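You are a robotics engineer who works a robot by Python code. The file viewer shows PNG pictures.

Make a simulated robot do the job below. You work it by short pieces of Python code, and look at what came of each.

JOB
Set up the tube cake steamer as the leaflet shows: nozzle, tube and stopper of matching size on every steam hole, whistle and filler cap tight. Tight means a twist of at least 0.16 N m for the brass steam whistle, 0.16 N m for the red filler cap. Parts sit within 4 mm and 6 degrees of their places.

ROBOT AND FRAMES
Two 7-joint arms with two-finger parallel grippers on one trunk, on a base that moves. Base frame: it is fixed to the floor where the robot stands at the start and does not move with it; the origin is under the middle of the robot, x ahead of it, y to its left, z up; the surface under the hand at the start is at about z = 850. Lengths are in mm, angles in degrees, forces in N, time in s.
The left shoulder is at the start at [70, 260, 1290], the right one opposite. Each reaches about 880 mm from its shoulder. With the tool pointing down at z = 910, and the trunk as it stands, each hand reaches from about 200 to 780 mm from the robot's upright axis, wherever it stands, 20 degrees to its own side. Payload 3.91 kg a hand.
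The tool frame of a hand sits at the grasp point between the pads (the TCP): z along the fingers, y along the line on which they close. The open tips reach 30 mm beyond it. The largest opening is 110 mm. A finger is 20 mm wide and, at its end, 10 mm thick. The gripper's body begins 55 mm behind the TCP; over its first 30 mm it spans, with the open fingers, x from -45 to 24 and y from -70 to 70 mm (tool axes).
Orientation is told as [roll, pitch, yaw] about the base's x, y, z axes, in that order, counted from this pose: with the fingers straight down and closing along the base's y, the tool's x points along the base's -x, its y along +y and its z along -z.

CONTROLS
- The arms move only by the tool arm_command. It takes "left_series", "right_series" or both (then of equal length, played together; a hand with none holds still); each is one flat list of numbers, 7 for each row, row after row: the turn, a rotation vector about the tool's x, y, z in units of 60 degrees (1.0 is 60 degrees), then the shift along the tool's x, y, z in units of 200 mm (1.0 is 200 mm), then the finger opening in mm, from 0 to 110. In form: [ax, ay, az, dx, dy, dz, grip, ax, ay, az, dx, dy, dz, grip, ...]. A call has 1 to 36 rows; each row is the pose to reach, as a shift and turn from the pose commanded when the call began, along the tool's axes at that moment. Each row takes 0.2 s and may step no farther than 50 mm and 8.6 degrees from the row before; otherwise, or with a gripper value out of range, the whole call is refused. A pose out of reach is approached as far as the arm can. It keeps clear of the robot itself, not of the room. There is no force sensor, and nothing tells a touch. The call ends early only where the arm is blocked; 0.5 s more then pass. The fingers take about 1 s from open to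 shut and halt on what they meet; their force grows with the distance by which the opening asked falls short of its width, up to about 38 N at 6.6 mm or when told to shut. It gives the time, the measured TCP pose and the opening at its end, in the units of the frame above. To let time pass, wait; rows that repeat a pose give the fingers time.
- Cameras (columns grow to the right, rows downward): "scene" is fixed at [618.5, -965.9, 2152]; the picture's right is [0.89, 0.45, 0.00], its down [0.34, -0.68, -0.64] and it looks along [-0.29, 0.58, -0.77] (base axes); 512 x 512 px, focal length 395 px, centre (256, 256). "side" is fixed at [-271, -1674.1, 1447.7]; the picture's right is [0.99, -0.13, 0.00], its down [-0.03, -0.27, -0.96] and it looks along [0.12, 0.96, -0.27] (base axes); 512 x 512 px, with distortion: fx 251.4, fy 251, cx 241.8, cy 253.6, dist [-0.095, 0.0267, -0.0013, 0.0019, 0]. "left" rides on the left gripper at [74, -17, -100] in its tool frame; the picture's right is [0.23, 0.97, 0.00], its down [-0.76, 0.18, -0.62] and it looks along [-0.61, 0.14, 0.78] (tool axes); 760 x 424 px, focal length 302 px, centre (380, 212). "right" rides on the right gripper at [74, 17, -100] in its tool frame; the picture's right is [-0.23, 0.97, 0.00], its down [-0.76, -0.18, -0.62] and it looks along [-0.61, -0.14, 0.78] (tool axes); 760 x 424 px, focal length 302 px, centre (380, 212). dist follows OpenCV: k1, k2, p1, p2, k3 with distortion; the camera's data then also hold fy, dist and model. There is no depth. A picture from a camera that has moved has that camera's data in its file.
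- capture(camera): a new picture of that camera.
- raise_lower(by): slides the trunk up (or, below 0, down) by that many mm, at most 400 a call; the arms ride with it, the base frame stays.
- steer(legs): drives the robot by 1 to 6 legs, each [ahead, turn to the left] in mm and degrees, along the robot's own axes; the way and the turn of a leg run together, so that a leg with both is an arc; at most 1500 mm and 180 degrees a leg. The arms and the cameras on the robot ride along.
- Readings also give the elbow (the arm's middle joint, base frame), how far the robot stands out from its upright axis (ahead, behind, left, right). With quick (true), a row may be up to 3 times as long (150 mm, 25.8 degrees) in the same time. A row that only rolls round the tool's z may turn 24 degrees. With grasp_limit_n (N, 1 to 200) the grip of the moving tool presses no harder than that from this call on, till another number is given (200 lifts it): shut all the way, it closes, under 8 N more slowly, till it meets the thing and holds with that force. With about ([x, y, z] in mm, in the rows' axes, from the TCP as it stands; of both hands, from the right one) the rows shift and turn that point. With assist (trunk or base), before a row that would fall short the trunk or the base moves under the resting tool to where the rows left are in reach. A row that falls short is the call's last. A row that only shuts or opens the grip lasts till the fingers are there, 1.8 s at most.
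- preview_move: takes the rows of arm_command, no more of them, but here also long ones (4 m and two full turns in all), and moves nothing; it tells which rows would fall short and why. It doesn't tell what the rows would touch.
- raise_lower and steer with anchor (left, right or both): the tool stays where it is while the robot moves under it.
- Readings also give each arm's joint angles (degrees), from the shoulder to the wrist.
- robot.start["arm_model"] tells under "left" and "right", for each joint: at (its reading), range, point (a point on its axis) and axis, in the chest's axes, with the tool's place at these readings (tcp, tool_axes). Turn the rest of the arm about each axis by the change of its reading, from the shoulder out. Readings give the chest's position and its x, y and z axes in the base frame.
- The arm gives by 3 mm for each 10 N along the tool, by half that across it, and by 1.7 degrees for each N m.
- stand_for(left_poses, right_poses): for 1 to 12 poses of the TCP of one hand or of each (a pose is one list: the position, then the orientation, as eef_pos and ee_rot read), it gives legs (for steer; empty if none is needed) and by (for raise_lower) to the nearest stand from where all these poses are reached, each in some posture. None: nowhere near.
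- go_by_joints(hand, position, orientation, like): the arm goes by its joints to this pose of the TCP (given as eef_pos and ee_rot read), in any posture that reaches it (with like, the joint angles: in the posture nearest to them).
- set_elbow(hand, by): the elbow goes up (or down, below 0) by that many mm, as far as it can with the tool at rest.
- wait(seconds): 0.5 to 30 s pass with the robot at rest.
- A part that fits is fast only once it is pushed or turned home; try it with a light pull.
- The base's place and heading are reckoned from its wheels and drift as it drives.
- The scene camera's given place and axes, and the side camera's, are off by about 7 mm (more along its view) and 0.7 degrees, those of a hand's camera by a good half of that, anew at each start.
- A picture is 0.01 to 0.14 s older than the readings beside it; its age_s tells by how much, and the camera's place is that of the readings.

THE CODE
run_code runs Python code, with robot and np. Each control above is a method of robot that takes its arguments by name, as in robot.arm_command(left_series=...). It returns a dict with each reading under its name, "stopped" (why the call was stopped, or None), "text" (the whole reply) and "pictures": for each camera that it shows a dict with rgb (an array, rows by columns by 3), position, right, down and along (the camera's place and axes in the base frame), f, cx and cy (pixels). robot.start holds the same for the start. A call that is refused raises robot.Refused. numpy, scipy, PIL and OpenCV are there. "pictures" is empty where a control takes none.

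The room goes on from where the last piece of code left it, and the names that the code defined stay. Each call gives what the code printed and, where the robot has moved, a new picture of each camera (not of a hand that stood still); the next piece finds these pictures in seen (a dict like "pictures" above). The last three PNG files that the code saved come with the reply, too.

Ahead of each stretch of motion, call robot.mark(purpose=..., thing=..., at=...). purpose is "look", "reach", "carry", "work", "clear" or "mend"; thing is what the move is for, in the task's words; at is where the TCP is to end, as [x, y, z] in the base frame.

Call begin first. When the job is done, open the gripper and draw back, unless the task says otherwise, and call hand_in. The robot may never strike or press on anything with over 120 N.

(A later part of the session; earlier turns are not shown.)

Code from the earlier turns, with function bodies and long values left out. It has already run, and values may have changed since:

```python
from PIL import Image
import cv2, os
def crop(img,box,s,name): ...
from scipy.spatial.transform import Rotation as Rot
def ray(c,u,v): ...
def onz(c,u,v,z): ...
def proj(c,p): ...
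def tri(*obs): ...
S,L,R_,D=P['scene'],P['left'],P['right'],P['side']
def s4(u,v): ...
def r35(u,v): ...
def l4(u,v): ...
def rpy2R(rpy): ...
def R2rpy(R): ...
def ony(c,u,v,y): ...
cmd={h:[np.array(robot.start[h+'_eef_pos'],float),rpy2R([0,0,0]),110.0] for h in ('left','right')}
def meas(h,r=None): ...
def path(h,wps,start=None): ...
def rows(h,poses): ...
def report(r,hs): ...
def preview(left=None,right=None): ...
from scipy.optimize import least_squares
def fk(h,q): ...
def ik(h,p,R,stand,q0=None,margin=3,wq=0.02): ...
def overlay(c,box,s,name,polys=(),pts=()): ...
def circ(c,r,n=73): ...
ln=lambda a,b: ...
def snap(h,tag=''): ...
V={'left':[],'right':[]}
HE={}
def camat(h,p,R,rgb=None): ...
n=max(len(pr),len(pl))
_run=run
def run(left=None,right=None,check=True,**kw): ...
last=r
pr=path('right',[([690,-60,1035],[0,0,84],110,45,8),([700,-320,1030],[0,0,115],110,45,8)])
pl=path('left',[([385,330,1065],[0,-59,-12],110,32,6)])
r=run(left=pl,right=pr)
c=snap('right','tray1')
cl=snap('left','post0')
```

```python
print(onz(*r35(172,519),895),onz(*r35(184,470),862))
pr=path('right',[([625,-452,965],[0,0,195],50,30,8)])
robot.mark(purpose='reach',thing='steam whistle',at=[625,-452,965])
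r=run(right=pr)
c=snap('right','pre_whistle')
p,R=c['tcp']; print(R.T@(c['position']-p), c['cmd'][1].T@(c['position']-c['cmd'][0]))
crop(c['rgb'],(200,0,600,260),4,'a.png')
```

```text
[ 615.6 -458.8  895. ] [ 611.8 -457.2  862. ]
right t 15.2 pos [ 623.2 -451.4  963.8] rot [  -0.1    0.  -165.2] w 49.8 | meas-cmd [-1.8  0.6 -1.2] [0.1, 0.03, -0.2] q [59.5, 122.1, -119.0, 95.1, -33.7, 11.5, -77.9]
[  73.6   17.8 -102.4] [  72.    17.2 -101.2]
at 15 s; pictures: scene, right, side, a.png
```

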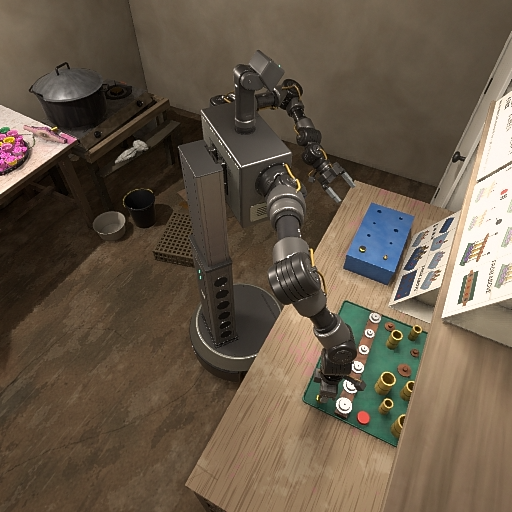

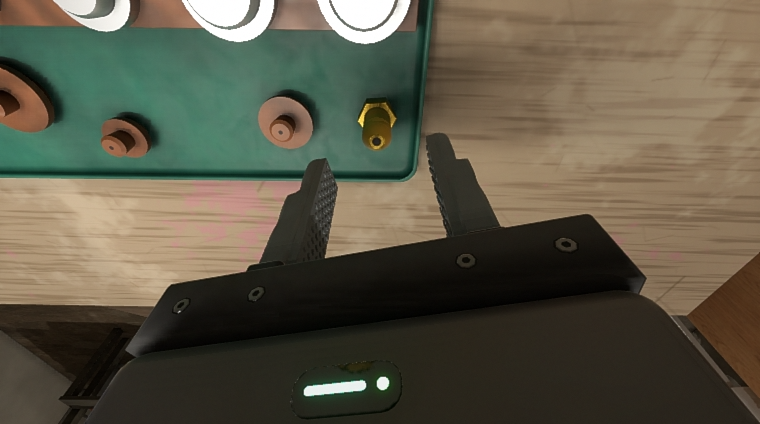

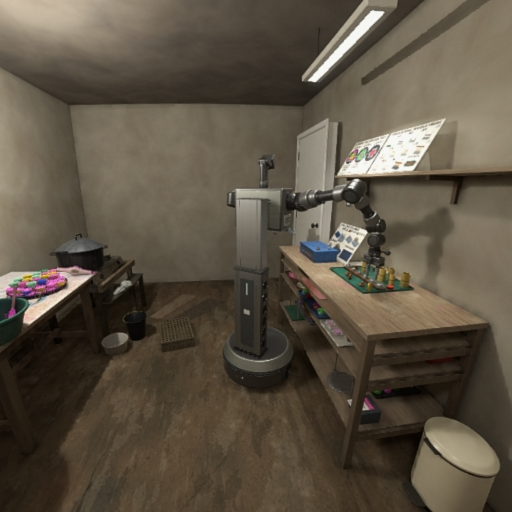

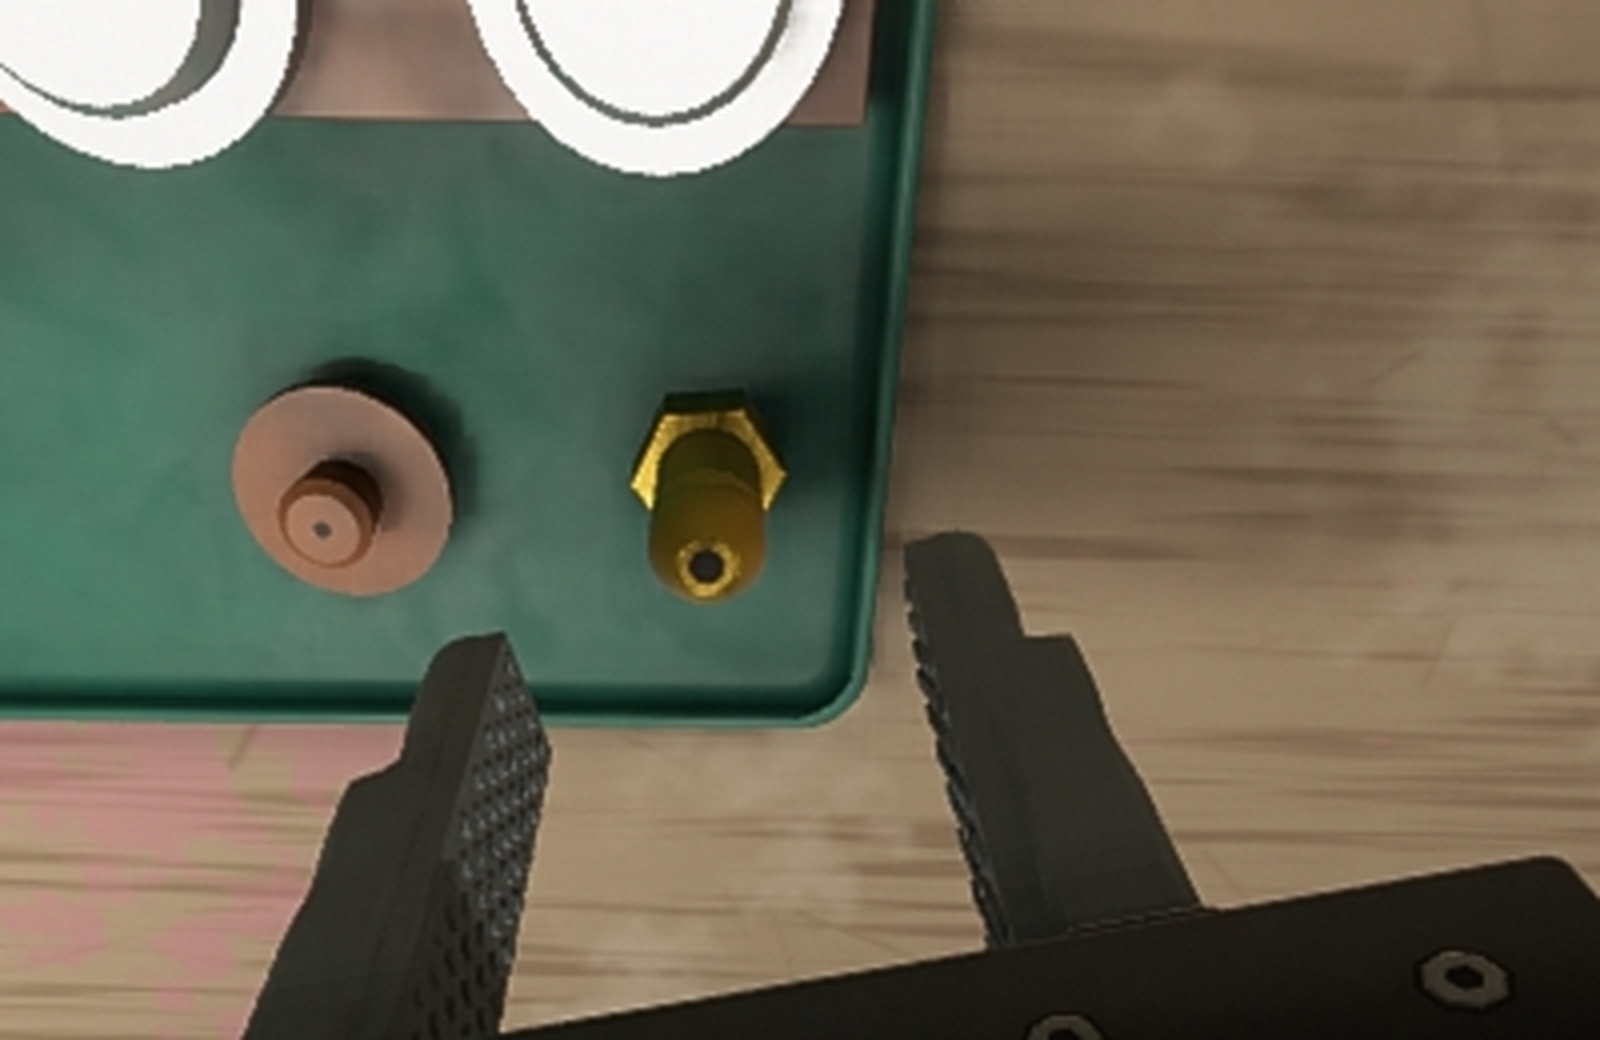

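```python
from scipy.ndimage import map_coordinates, gaussian_filter
def blob(c,u,v,r=3.0,dark=True):
    g=c['rgb'].astype(float).mean(2)
    for it in range(4):
        xs=np.arange(-r,r+.01,.25); X,Y=np.meshgrid(xs,xs); m=X**2+Y**2<=r*r
        I=map_coordinates(g,[v+Y-.5,u+X-.5],order=1,mode='nearest')
        ring=m&(X**2+Y**2>(r*.8)**2); bg=np.median(I[ring]); lo=I[m].min()
        w=np.clip((bg-I)/(bg-lo+1e-6)-.3,0,.4)*m
        u+=(w*X).sum()/w.sum(); v+=(w*Y).sum()/w.sum()
    return u,v
for cc,h in ((R_,'right'),(L,'left')):
    cc['hand']=h; cc['tcp']=meas(h,robot.start); cc['stand0']=True; cc['w']=110.3; cc['q']=robot.start[h+'_joint angles']
Lp=V['left'][-1]; V0,V1,V2,V3=V['right']
OBS=[]
def add(c,name,u,v,r=None,s=0.4):
    if r: u,v=blob(c,u,v,r)
    OBS.append((c,name,u,v,s))
for n,u,v,rr in [('N1',251,667,4),('N2',423,633,4),('N3',603,598,4),('N5',989,521,4),('N6',1198,480,4),('P1',343,452,2.5),('P2',673,342,2.5),('P3',864,374,2.5),('P4',1137,607,2.2),('W',172,519,3)]: add(R_,n,280+u/3.5,v/3.5,rr)
for n,u,v,rr in [('P5',355,51,3),('P4',631,64,3),('port',1056,455,None),('cNR',1340,222,None),('cFR',923,399,None)]: add(V1,n,u/2.2,v/2.2,rr,0.4 if rr else .7)
for n,u,v,rr in [('N2',872,68,7),('N3',831,278,5),('N4',802,427,4),('N5',780,538,3.5),('P1',1109,64,4),('P2',1018,376,2.5),('P3',922,475,2.2),('P6',471,358,2.5)]: add(V2,n,u/2.2,v/2.2,rr)
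add(V3,'P1',200+322/4,529/4,4.5); add(V3,'W',200+706/4,566/4,6); add(V3,'P2',111.5,146,3.5)
add(V0,'port',80+994/3.5,62/3.5,4.5); add(V0,'FS',80+1260/3.5,298/3.5,9,.6); add(V0,'NS',573.5,59.5,11,.6); add(V0,'NL',614.5,112.5,16,.6); add(V0,'cNL',682.5,101,None,.8)
for n,u,v,rr in [('N5',66,55.3,4),('N6',131.3,69.8,4),('NL',570,61,14),('NS',500.5,42,9),('NM',425.5,19.5,13),('FM',523,142,10),('FL',463,127.5,12),('FS',399,112.5,8),('port',317.3,99.5,3),('cFL',532,181,None),('cFR',274.5,124.5,None),('cNL',638,18,None)]: add(L,n,u,v,rr,.6)
for n,u,v,rr in [('NM',601,174,12),('NS',892,226,9),('NL',1193,277,15),('FS',666,287,7),('FL',886,326,11),('FM',1109,367,9),('cNL',1463,232,None),('cFL',1190,416,None),('port',414,297,None)]: add(Lp,n,160+u/3.5,v/3.5,rr,.6 if rr else 1)
def sheet(items,name,half=14,s=8,cols=10):
    tiles=[]
    for c,lab,u,v in items:
        M=np.array([[s,0,-(u-half)*s+.5*s-.5],[0,s,-(v-half)*s+.5*s-.5]])
        t=cv2.warpAffine(c['rgb'],M,(2*half*s,2*half*s),flags=cv2.INTER_CUBIC)
        cv2.drawMarker(t,(half*s,half*s),(255,0,0),cv2.MARKER_CROSS,10,1); cv2.putText(t,lab,(3,14),0,.5,(255,255,0),1); tiles.append(t)
    while len(tiles)%cols: tiles.append(tiles[0]*0)
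    Image.fromarray(np.vstack([np.hstack(tiles[i:i+cols]) for i in range(0,len(tiles),cols)])).save(name)
sheet([o[:4] for o in OBS],'a.png',half=12,s=7)
sheet([(V2,'a',271.5,170.5),(V2,'b',287,198),(V2,'c',488.3,122.5),(V2,'d',489,153),(V1,'a',271.5,170.5),(V1,'b',287,198),(V1,'c',488.3,122.5),(V1,'d',489,153),(V3,'a',325.7,158.2),(V3,'b',337.7,187),(V3,'c',426.2,136),(V3,'d',427,166)],'b.png',half=16,s=12,cols=4)
```

```text
at 15 s; pictures: a.png, b.png
```

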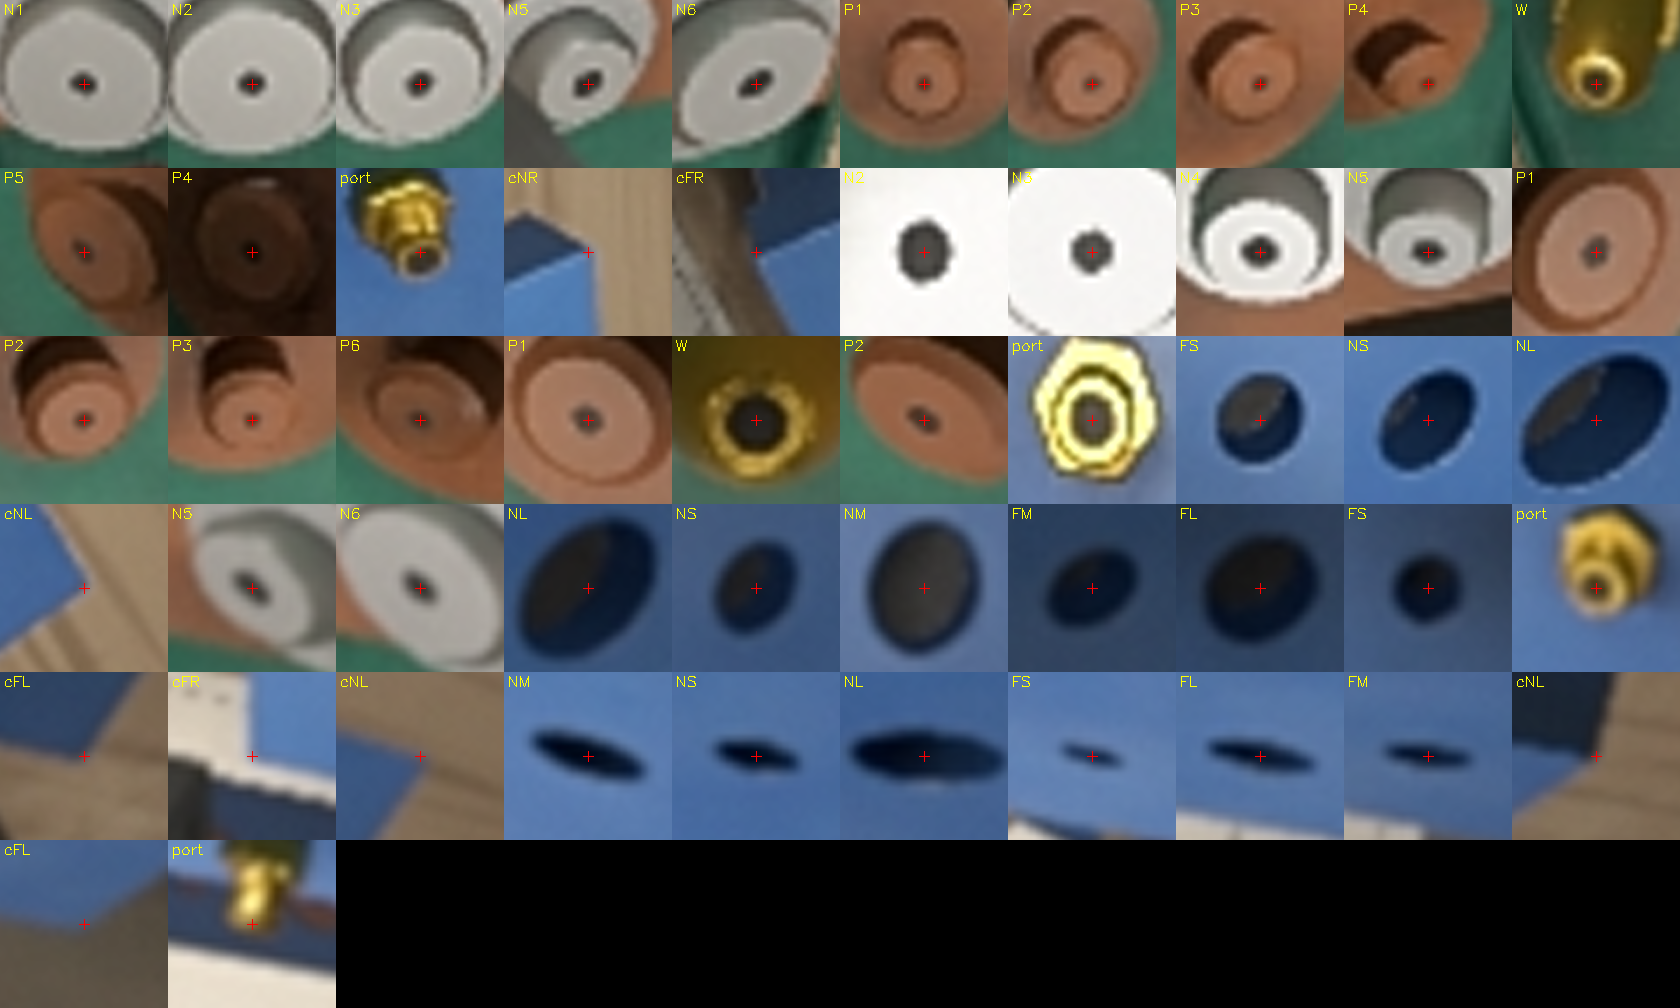

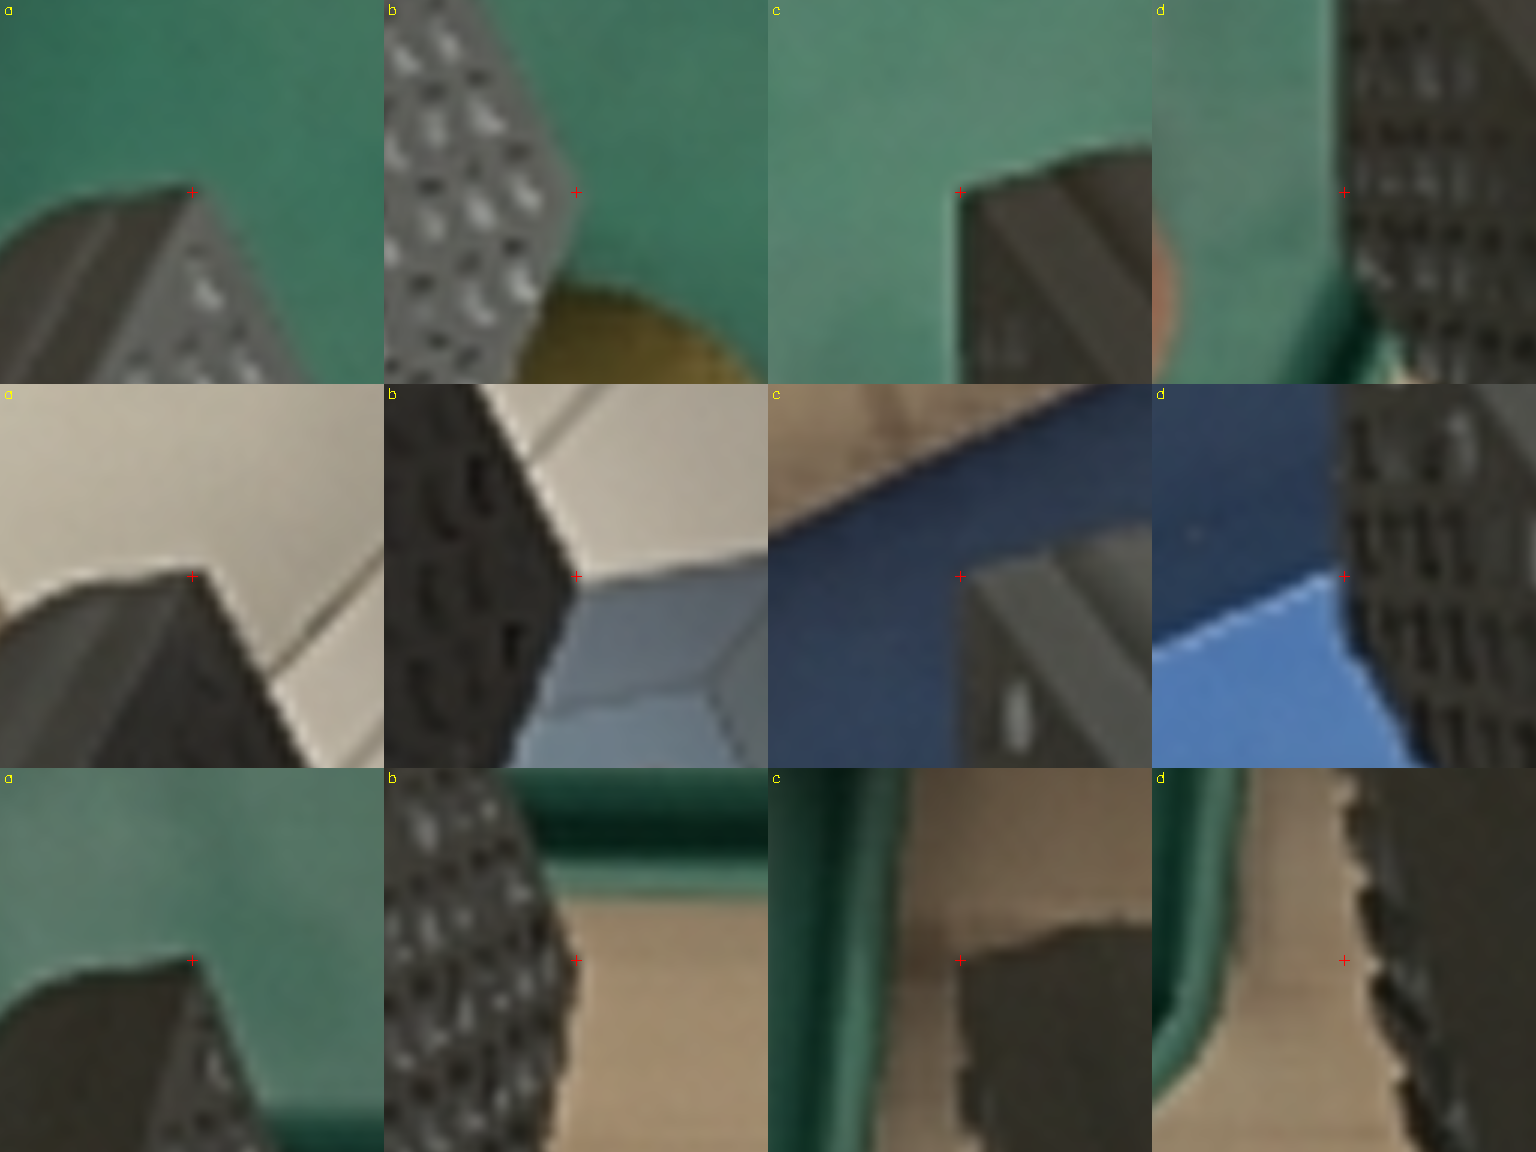

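```python
def fix(c,name,du,dv):
    for i,o in enumerate(OBS):
        if o[0] is c and o[1]==name: OBS[i]=(c,name,o[2]+du,o[3]+dv,o[4])
fix(V1,'port',0.3,1.0); fix(V1,'cNR',.4,-.4); fix(V0,'cNL',1,.3); fix(L,'cFL',-.7,.8); fix(L,'cFR',0,.8); fix(L,'cNL',1.3,1); fix(Lp,'cFL',0,1.3); fix(Lp,'port',0,-.5)
FING=[('right',110.0,+1,-1,272.2,169.9),('right',110.0,-1,-1,287.4,198.6),('right',110.0,1,1,488.1,122.6),('right',110.0,-1,1,488.6,157.5),
      ('right',49.8,1,-1,326.4,157.9),('right',49.8,-1,-1,337.9,187.5),('right',49.8,1,1,426.2,135.8)]
def nominal(h):
    cs=V[h]+[R_ if h=='right' else L]
    ts=[c['tcp'][1].T@(c['position']-c['tcp'][0]) for c in cs]
    Rs=Rot.from_matrix([c['tcp'][1].T@np.c_[c['right'],c['down'],c['along']] for c in cs])
    k=4; t=(np.sum(ts,0)+k*HE[h][0])/(len(ts)+k)
    return t,Rs.mean().as_matrix(),np.array(ts),np.degrees((Rs.mean().inv()*Rs).as_rotvec())
for h in V: 
    t,Q,ts,rs=nominal(h); print(h,t,ts.std(0),np.round(rs.std(0),3).tolist())
def prior(c):
    t,Q,_,_=NOM[c['hand']]
    Rc=Rot.from_matrix(np.c_[c['right'],c['down'],c['along']]).as_matrix()@Q.T; pc=c['position']-Rc@t
    p,R=c['tcp']
    return (p+pc)/2,Rot.from_matrix([R,Rc]).mean().as_matrix()
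rv2=lambda v:Rot.from_rotvec(np.radians(v)).as_matrix()
def pix(pc): return np.stack([380+301.6*pc[...,0]/pc[...,2],212+301.6*pc[...,1]/pc[...,2]],-1)
def BA(verbose=True):
    global NOM,CAL,PT
    NOM={h:nominal(h) for h in V}
    cams=[];names=[]
    for o in OBS:
        if not any(o[0] is c for c in cams): cams.append(o[0])
    cnt={}
    for o in OBS: cnt[o[1]]=cnt.get(o[1],0)+1
    names=[n for n in cnt if cnt[n]>1]
    obs=[(next(i for i,c in enumerate(cams) if c is o[0]),names.index(o[1]),o[2],o[3],o[4]) for o in OBS if o[1] in names]
    ci=np.array([o[0] for o in obs]);ni=np.array([o[1] for o in obs]);uv=np.array([o[2:4] for o in obs]);sg=np.array([o[4] for o in obs])
    pr=[prior(c) for c in cams]; P0=np.array([tri(*[(o[0],o[2],o[3]) for o in OBS if o[1]==n])[0] for n in names])
    nc=len(cams)
    def unpack(x):
        he={h:(NOM[h][0]+x[6*k:6*k+3],rv2(x[6*k+3:6*k+6])@NOM[h][1]) for k,h in enumerate(('right','left'))}
        od=x[12:15]; fg=x[15:18]; d=x[18:18+6*nc].reshape(nc,6); X=P0+x[18+6*nc:].reshape(-1,3)
        tp=[];C=[];M=[]
        for c,(p,R),e in zip(cams,pr,d):
            p=p+e[:3];R=rv2(e[3:])@R
            if c.get('stand0'):
                Z=rv2([0,0,od[2]]);p=Z@p+[od[0],od[1],0];R=Z@R
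            t,Q=he[c['hand']];tp.append((p,R));C.append(p+R@t);M.append(R@Q)
        return he,od,fg,d,X,tp,np.array(C),np.array(M)
    grp=[[i for i,n in enumerate(names) if n in g] for g in SAMEZ]
    def f(x):
        he,od,fg,d,X,tp,C,M=unpack(x)
        pc=np.einsum('nij,ni->nj',M[ci],X[ni]-C[ci]); res=[((pix(pc)-uv)/sg[:,None]).ravel()]
        for h,w,sx,sy,u,v in FING:
            t,Q=he[h]; res.append((pix(Q.T@(np.array([sx*fg[0],sy*(w/2+fg[1]),fg[2]+30])-t))-[u,v])/.4)
        res+=[x[0:3]/2.5,x[3:6]/.3,x[6:9]/2.5,x[9:12]/.3,od/[4,4,.6],[fg[1]/.7,fg[2]/.7],(d/[.6,.6,.6,.08,.08,.08]).ravel()]
        for g in grp:
            if len(g)>1: res.append((X[g,2]-X[g,2].mean())/.15)
        return np.concatenate(res)
    x0=np.zeros(18+6*nc+3*len(names));x0[15]=9
    s=least_squares(f,x0,loss='soft_l1',f_scale=2)
    he,od,fg,d,X,tp,C,M=unpack(s.x); cov=np.linalg.inv(s.jac.T@s.jac); sd=np.sqrt(np.diag(cov))
    CAL=he; PT=dict(zip(names,X))
    for c,cp,m,t in zip(cams,C,M,tp):
        c['cal']=dict(position=cp,right=m[:,0],down=m[:,1],along=m[:,2],f=301.6,cx=380.,cy=212.,rgb=c['rgb'],tcp=t)
    rr=lambda a:np.round(a,2).tolist()
    print('cost',round(2*s.cost,1),'n',len(s.fun)-len(x0),'right',rr(he['right'][0]),rr(s.x[3:6]),'sd',rr(sd[:6]),'left',rr(he['left'][0]),rr(s.x[9:12]),'odo',rr(od),'finger',rr(fg))
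    if verbose:
        for c,e in zip(cams,d): print(c['hand'],c.get('tag'),rr(e))
        for i,n in enumerate(names): print(n,X[i],'sd',sd[18+6*nc+3*i:21+6*nc+3*i])
        e=s.fun[:2*len(obs)].reshape(-1,2)*sg[:,None]
        print('large',[(cams[o[0]].get('tag'),names[o[1]],rr(a)) for o,a in zip(obs,e) if np.abs(a).max()>.8])
        print('fing',rr(s.fun[2*len(obs):2*len(obs)+2*len(FING)]*.4))
SAMEZ=[['N%d'%i for i in range(1,7)],['P%d'%i for i in range(1,7)],['NL','NS','NM','FL','FS','FM','cNL','cFL','cNR','cFR']]
BA()
```

```text
left [  73.7  -17.8 -100.3] [0.5 0.6 1.1] [0.008, 0.06, 0.158]
right [  73.9   17.1 -100.6] [0.8 0.6 1.2] [0.036, 0.112, 0.055]
cost 32.4 n 67 right [76.03, 17.7, -109.07] [-0.27, 0.09, 0.16] sd [0.62, 0.38, 0.86, 0.11, 0.18, 0.09] left [75.25, -18.35, -102.86] [0.07, 0.05, 0.13] odo [-0.0, -0.05, 0.74] finger [9.58, 0.92, 0.47]
right None [-0.02, 0.05, -0.26, -0.01, 0.0, 0.01]
right tray1 [-0.5, 0.12, -0.08, 0.01, 0.03, 0.0]
right tray1 [-0.21, -0.12, 0.36, -0.0, 0.01, -0.03]
right pre_whistle [0.57, 0.03, -0.01, 0.0, -0.01, -0.02]
right steamer0 [0.13, -0.04, -0.08, -0.01, -0.01, 0.01]
left None [0.02, -0.05, 0.23, 0.0, -0.01, 0.01]
left post0 [0.03, 0.01, -0.14, 0.01, 0.01, -0.01]
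N2 [ 694.4 -370.   890.6] sd [0.6 0.5 1.2]
N3 [ 693.5 -298.1  890.6] sd [0.6 0.6 1.2]
N5 [ 691.7 -154.5  890.6] sd [0.6 0.8 1.2]
N6 [691.  -82.4 890.6] sd [0.7 0.9 1.2]
P1 [ 616.2 -385.5  881.4] sd [0.6 0.5 1.2]
P2 [ 601.9 -266.2  881.4] sd [0.6 0.6 1.2]
P3 [ 628.3 -200.7  881.4] sd [0.6 0.7 1.2]
P4 [752.3 -84.5 881.4] sd [0.7 0.9 1.2]
W [ 620.2 -450.2  900. ] sd [0.7 0.5 1.4]
port [646.  152.9 963.6] sd [0.6 0.7 1.5]
cFR [695.9 103.6 943.6] sd [0.8 0.9 1.2]
FS [645.6 244.9 943.6] sd [0.8 0.9 1.2]
NS [551.5 324.6 943.6] sd [0.8 1.1 1.2]
NL [551.  404.4 943.6] sd [0.9 1.3 1.2]
cNL [501.6 446.6 943.6] sd [1.1 1.5 1.2]
NM [551.7 244.7 943.6] sd [0.9 1.  1.2]
FM [645.  404.7 943.6] sd [1.2 1.5 1.2]
FL [645.2 324.6 943.6] sd [1.  1.2 1.2]
cFL [695.  446.4 943.6] sd [1.4 1.8 1.2]
large [('post0', 'cFL', [-0.99, -0.55]), ('post0', 'port', [0.27, 1.02])]
fing [0.18, -0.13, -0.01, -0.27, 0.15, -0.17, 0.13, -0.14, -0.16, 0.06, 0.0, 0.55, -0.49, 0.35]
at 15 s; pictures: none, as the robot has not moved
```

```python
def calcam(c):
    if 'cal' in c: return c['cal']
    global NOM
    p,R=prior(c); t,Q=CAL[c['hand']]; m=R@Q
    return dict(position=p+R@t,right=m[:,0],down=m[:,1],along=m[:,2],f=301.6,cx=380.,cy=212.,rgb=c['rgb'],tcp=(p,R))
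COL=[(255,0,0),(0,255,0),(255,255,0),(0,255,255),(255,0,255),(255,255,255)]
def tile(c,ctr,half,s,polys=(),rot=False,gain=1.0):
    if 'hand' in c: c=calcam(c)
    u,v=proj(c,ctr) if len(ctr)==3 else ctr
    M=np.array([[s,0,-(u-half)*s+.5*s-.5],[0,s,-(v-half)*s+.5*s-.5]]); n=int(2*half*s)
    im=cv2.warpAffine(c['rgb'],M,(n,n),flags=cv2.INTER_CUBIC)
    if gain!=1: im=(255*(im/255.)**(1/gain)).astype(np.uint8)
    for k,pl in enumerate(polys):
        uv=(proj(c,np.array(pl))-[u-half,v-half])*s-.5
        for a in uv: cv2.circle(im,tuple(np.round(a*16).astype(int)),14,COL[k%6],-1,cv2.LINE_AA,4)
    return im[::-1,::-1] if rot else im
def save(ts,name,cols=None):
    cols=cols or len(ts); H=max(t.shape[0] for t in ts); W=max(t.shape[1] for t in ts)
    ts=[np.pad(t,((0,H-t.shape[0]),(0,W-t.shape[1]),(0,0))) for t in ts]
    while len(ts)%cols: ts.append(ts[0]*0)
    Image.fromarray(np.vstack([np.hstack(ts[i:i+cols]) for i in range(0,len(ts),cols)])).save(name)
def rings(xy,spec,n=37): return [circ([xy[0],xy[1],z],r,n) for r,z in spec]
W=PT['W']
sp=[(12.5,855),(12.5,865),(8,865),(8,894),(4,900)]
save([tile(V3,W-[0,0,20],40,10,rings(W,sp),gain=1.4),tile(R_,W-[0,0,20],25,16,rings(W,sp),gain=1.4)],'a.png')
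Pp=PT['port']; sp=[(8,943.6),(8,951),(4,951),(4,963.6)]
save([tile(c,Pp-[0,0,10],16,16,rings(Pp,sp,19),gain=1.2) for c in (V0,V1,L,Lp)],'b.png',2)
c=calcam(V3)
for uv in [(200+665/4,392/4),(200+745/4,389/4),(200+667/4,414/4),(200+746/4,410/4),(200+631/4,482/4),(200+788/4,474/4)]: print([onz(c,*uv,z)[:2]-W[:2] for z in (853,856,862,866)])
```

```text
[array([11.1,  8. ]), array([12.1,  7.9]), array([14. ,  7.7]), array([15.2,  7.5])]
[array([12. , -6.4]), array([12.9, -6.3]), array([14.8, -6.1]), array([16.1, -6. ])]
[array([7.2, 7.6]), array([8.2, 7.5]), array([10.2,  7.3]), array([11.6,  7.2])]
[array([ 8.3, -6.7]), array([ 9.3, -6.6]), array([11.2, -6.4]), array([12.6, -6.3])]
[array([-5.7, 14.4]), array([-4.5, 14.2]), array([-2.1, 13.8]), array([-0.6, 13.6])]
[array([ -3.4, -15. ]), array([ -2.3, -14.8]), array([  0. , -14.4]), array([  1.6, -14.1])]
at 15 s; pictures: a.png, b.png
```

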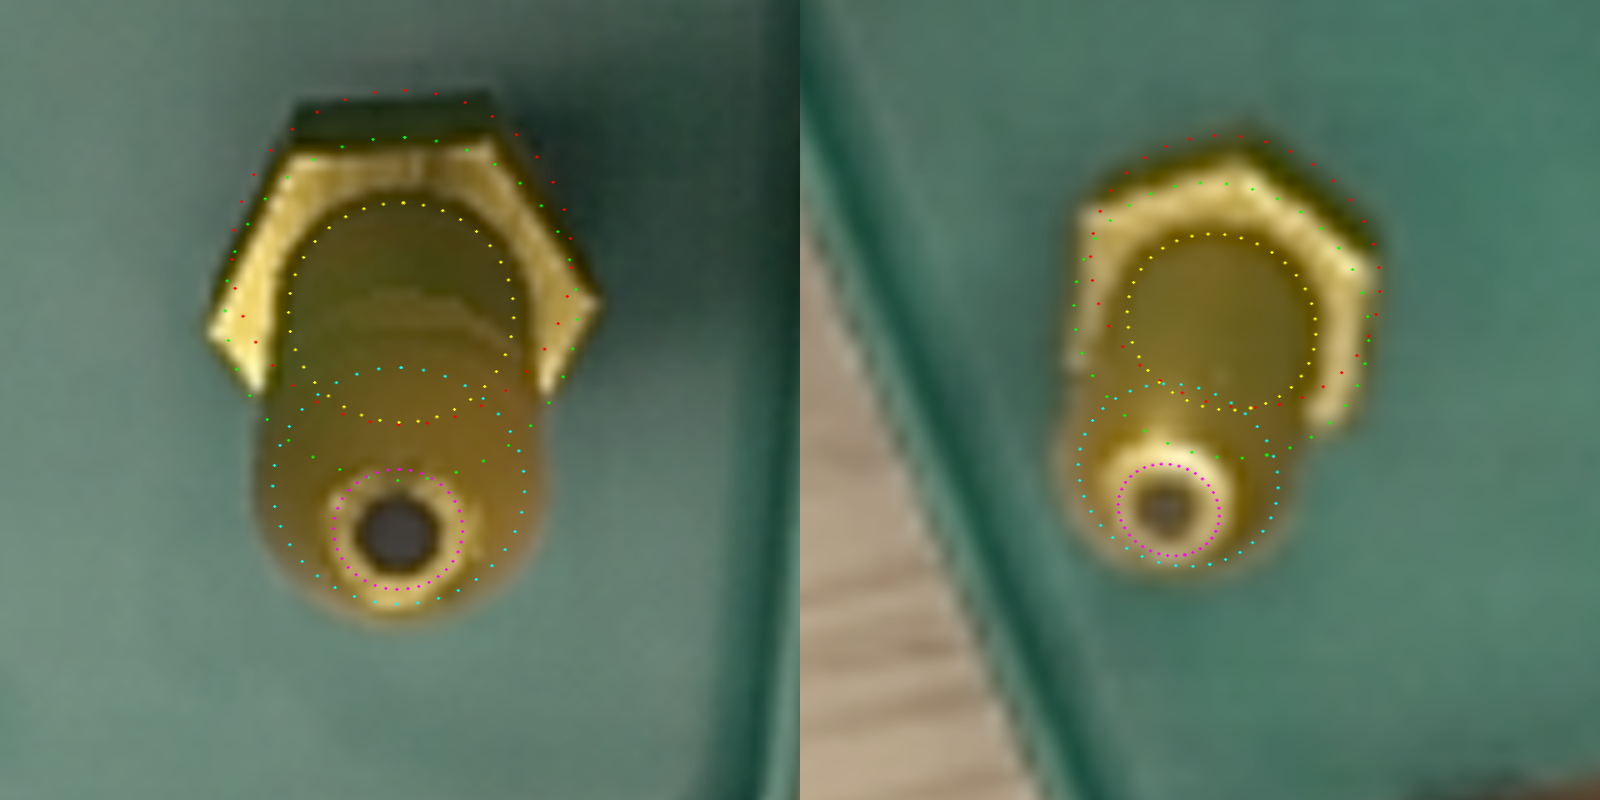

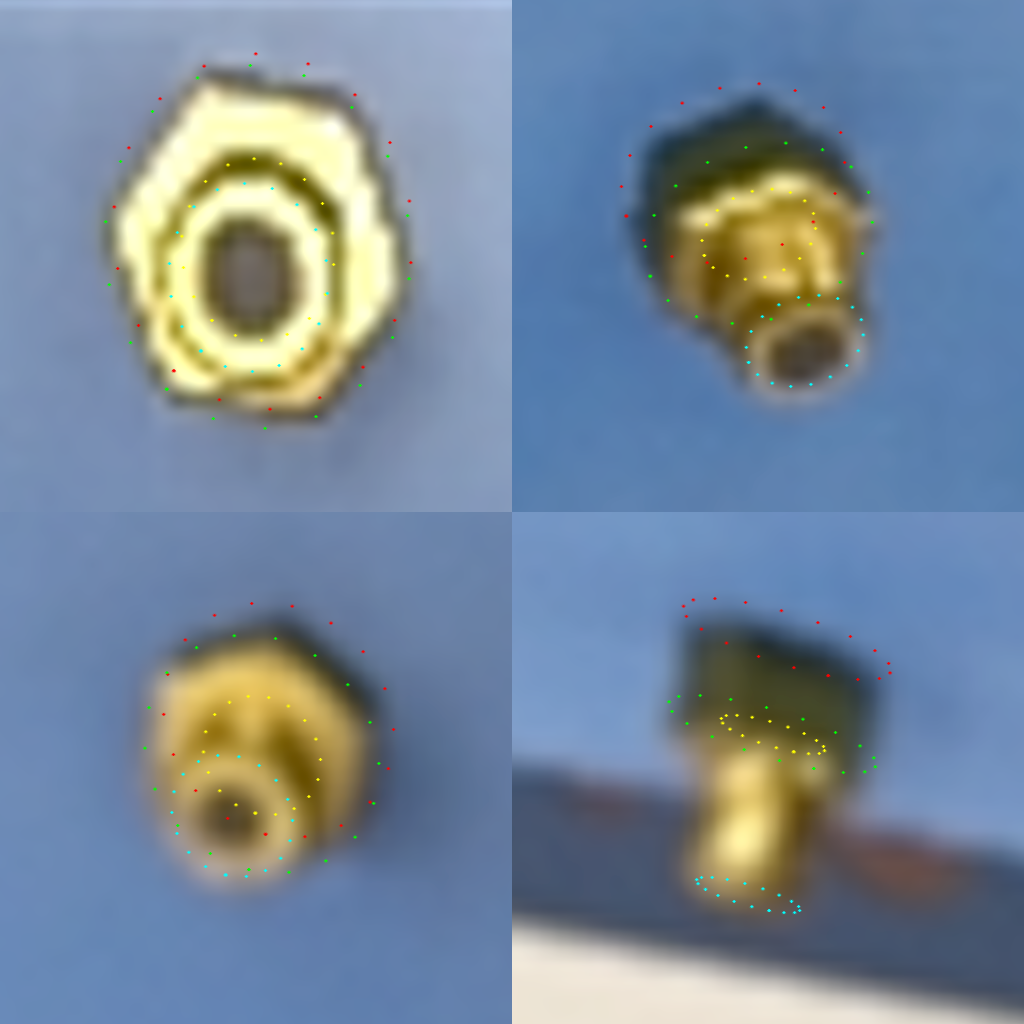

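```python
def resync(h,c):
    """re-base the book-kept command on the best estimate of the true pose at a resting, unloaded view"""
    p,R=calcam(c)['tcp']; cmd[h][0]=np.array(p); cmd[h][1]=np.array(R)
resync('right',V3); print(cmd['right'][0],R2rpy(cmd['right'][1]))
g=[W[0],W[1],899.5]
pr=path('right',[([W[0],W[1],930],[0,0,195],38,20),(g,None,38,12),(g,None,0)])
robot.mark(purpose='reach',thing='steam whistle',at=g)
r=run(right=pr,grasp_limit_n=28)
c=snap('right','grip_whistle')
sp=[(14,855),(14,866),(9.3,866),(9.3,893),(4.5,900)]
save([tile(c,W-[0,0,20],70,7,rings(W,sp),gain=1.4)],'a.png')
```

```text
[ 623.7 -451.7  964.7] [  -0.1   -0.  -165.2]
right t 18.1 pos [ 620.3 -451.8  900.7] rot [   0.1    0.  -165. ] w 18.2 | meas-cmd [ 0.1 -1.6  1.2] [-0.1, -0.03, 0.0] q [68.9, 116.0, -134.4, 89.6, -26.5, 9.3, -77.3]
at 18 s; pictures: scene, right, side, a.png
```

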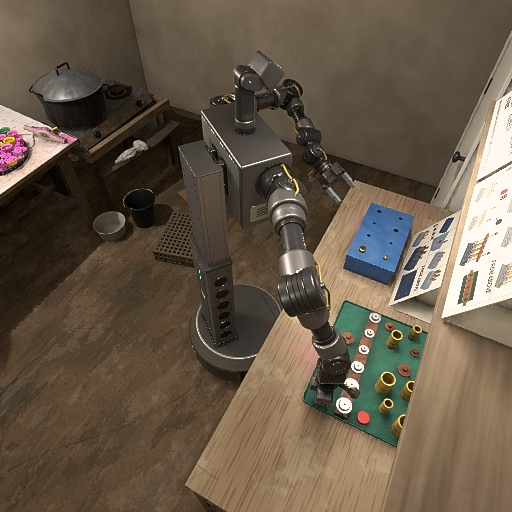

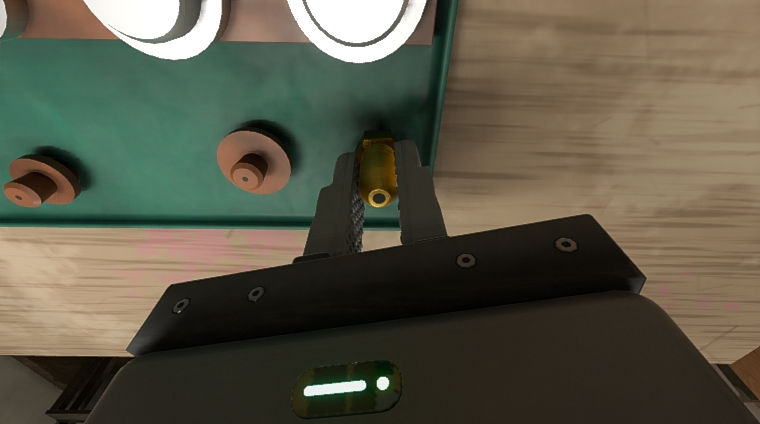

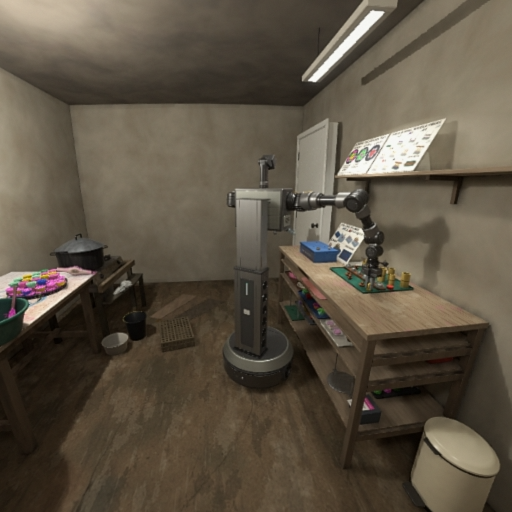

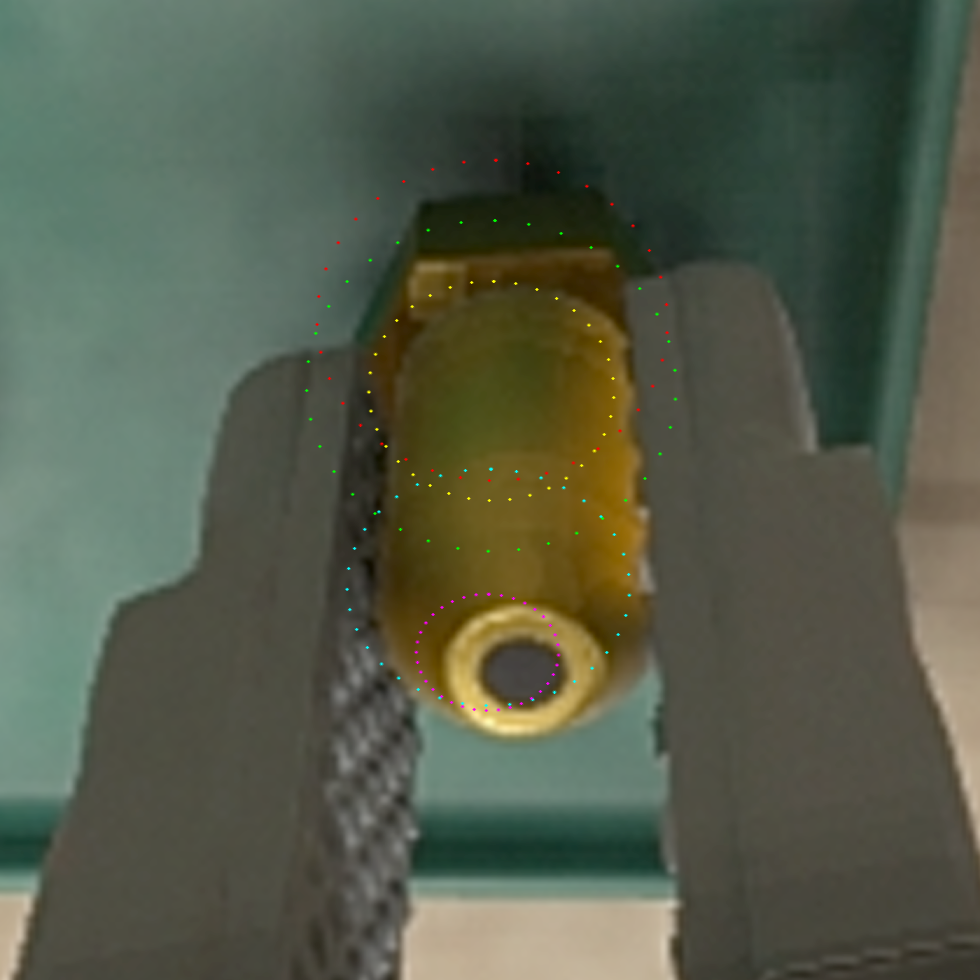

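```python
V4=c
add(V4,'P1',245.3,179.3,5); add(V4,'P2',14,192,4)
tipuv=blob(V4,379,198.5,8); print(tipuv)
BA(False)
cc=V4['cal']; p,R=cc['tcp']; print(p,R2rpy(R), PT['W'])
print('tip in tool',R.T@(onz(cc,*tipuv,PT['W'][2])-p))
resync('right',V4); cmd['right'][2]=0
def ypath(p0,p1,y0,y1,n,g):
    return [(np.array(p0)+(np.array(p1,float)-p0)*i/n,rpy2R([0,0,y0+(y1-y0)*i/n]),g) for i in range(1,n+1)]
Pp=PT['port']
p0=cmd['right'][0]
pr=ypath(p0,p0+[0,0,40],195,195,2,0)+ypath(p0+[0,0,40],[625,-400,1005],195,215,3,0)+ypath([625,-400,1005],[Pp[0],Pp[1],1040],215,374,19,0)
preview(right=pr)
robot.mark(purpose='carry',thing='steam whistle',at=[Pp[0],Pp[1],1040])
r=run(right=pr); print(r['text'])
c=snap('right','hover_port'); cl=snap('left','hover_port')
sp=[(8,943.6),(8,954),(4.3,954),(4.3,963.6)]
save([tile(c,Pp,60,7,rings(Pp,sp,19),gain=1.2),tile(cl,Pp+[0,0,25],60,7,rings(Pp,sp,19),gain=1.2,rot=True)],'a.png')
```

```text
(np.float64(379.20991269664853), np.float64(198.2844751212142))
cost 162.9 n 71 right [75.67, 17.82, -108.95] [-0.22, 0.19, 0.16] sd [0.63, 0.36, 0.85, 0.11, 0.18, 0.08] left [75.6, -18.5, -102.42] [0.09, 0.06, 0.09] odo [0.56, 0.28, 0.71] finger [9.56, 0.85, 0.49]
[ 619.3 -452.1  900.3] [   0.    -0.  -164.8] [ 620.3 -450.4  899.7]
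tip in tool [-0.8 -0.2  0.6]
every row is in reach
right t 24.2 pos [ 645.6  155.1 1039.7] rot [-0.1  0.  13.8] w 18.2 | meas-cmd [-0.5  2.4 -0.3] [-0.1, -0.02, -0.2] q [115.0, 44.3, -138.6, 109.3, -56.0, 7.2, -171.9]
t: 24.2
left_eef_pos: [383.9, 330.8, 1063.5]
left_ee_rot: [-0.4, -59.0, -11.6]
left_width: 110.2
left_joint angles: [81.6, 22.6, -111.0, 119.6, -7.7, -35.9, 88.9]
left_elbow: [14.4, 568.1, 1266.7]
right_eef_pos: [645.6, 155.1, 1039.7]
right_ee_rot: [-0.1, 0.0, 13.8]
right_width: 18.2
right_joint angles: [115.0, 44.3, -138.6, 109.3, -56.0, 7.2, -171.9]
right_elbow: [664.6, -44.4, 1431.4]
right joints allow a turn about the tool's z of: [350.0, 0.0]
trunk travel left (down, up): [-844.0, 96.0]
robot x, y, heading: [51.8, -3.5, 52.2]
stands out: [538.0, 284.0, 448.0, 594.0]
chest position: [55.0, -0.8, 1332.0]
chest axes: [[0.6112, 0.7915, 0.0002], [-0.7915, 0.6112, 0.0006], [0.0004, -0.0005, 1.0]]
at 24 s; pictures: scene, right, side, a.png
```

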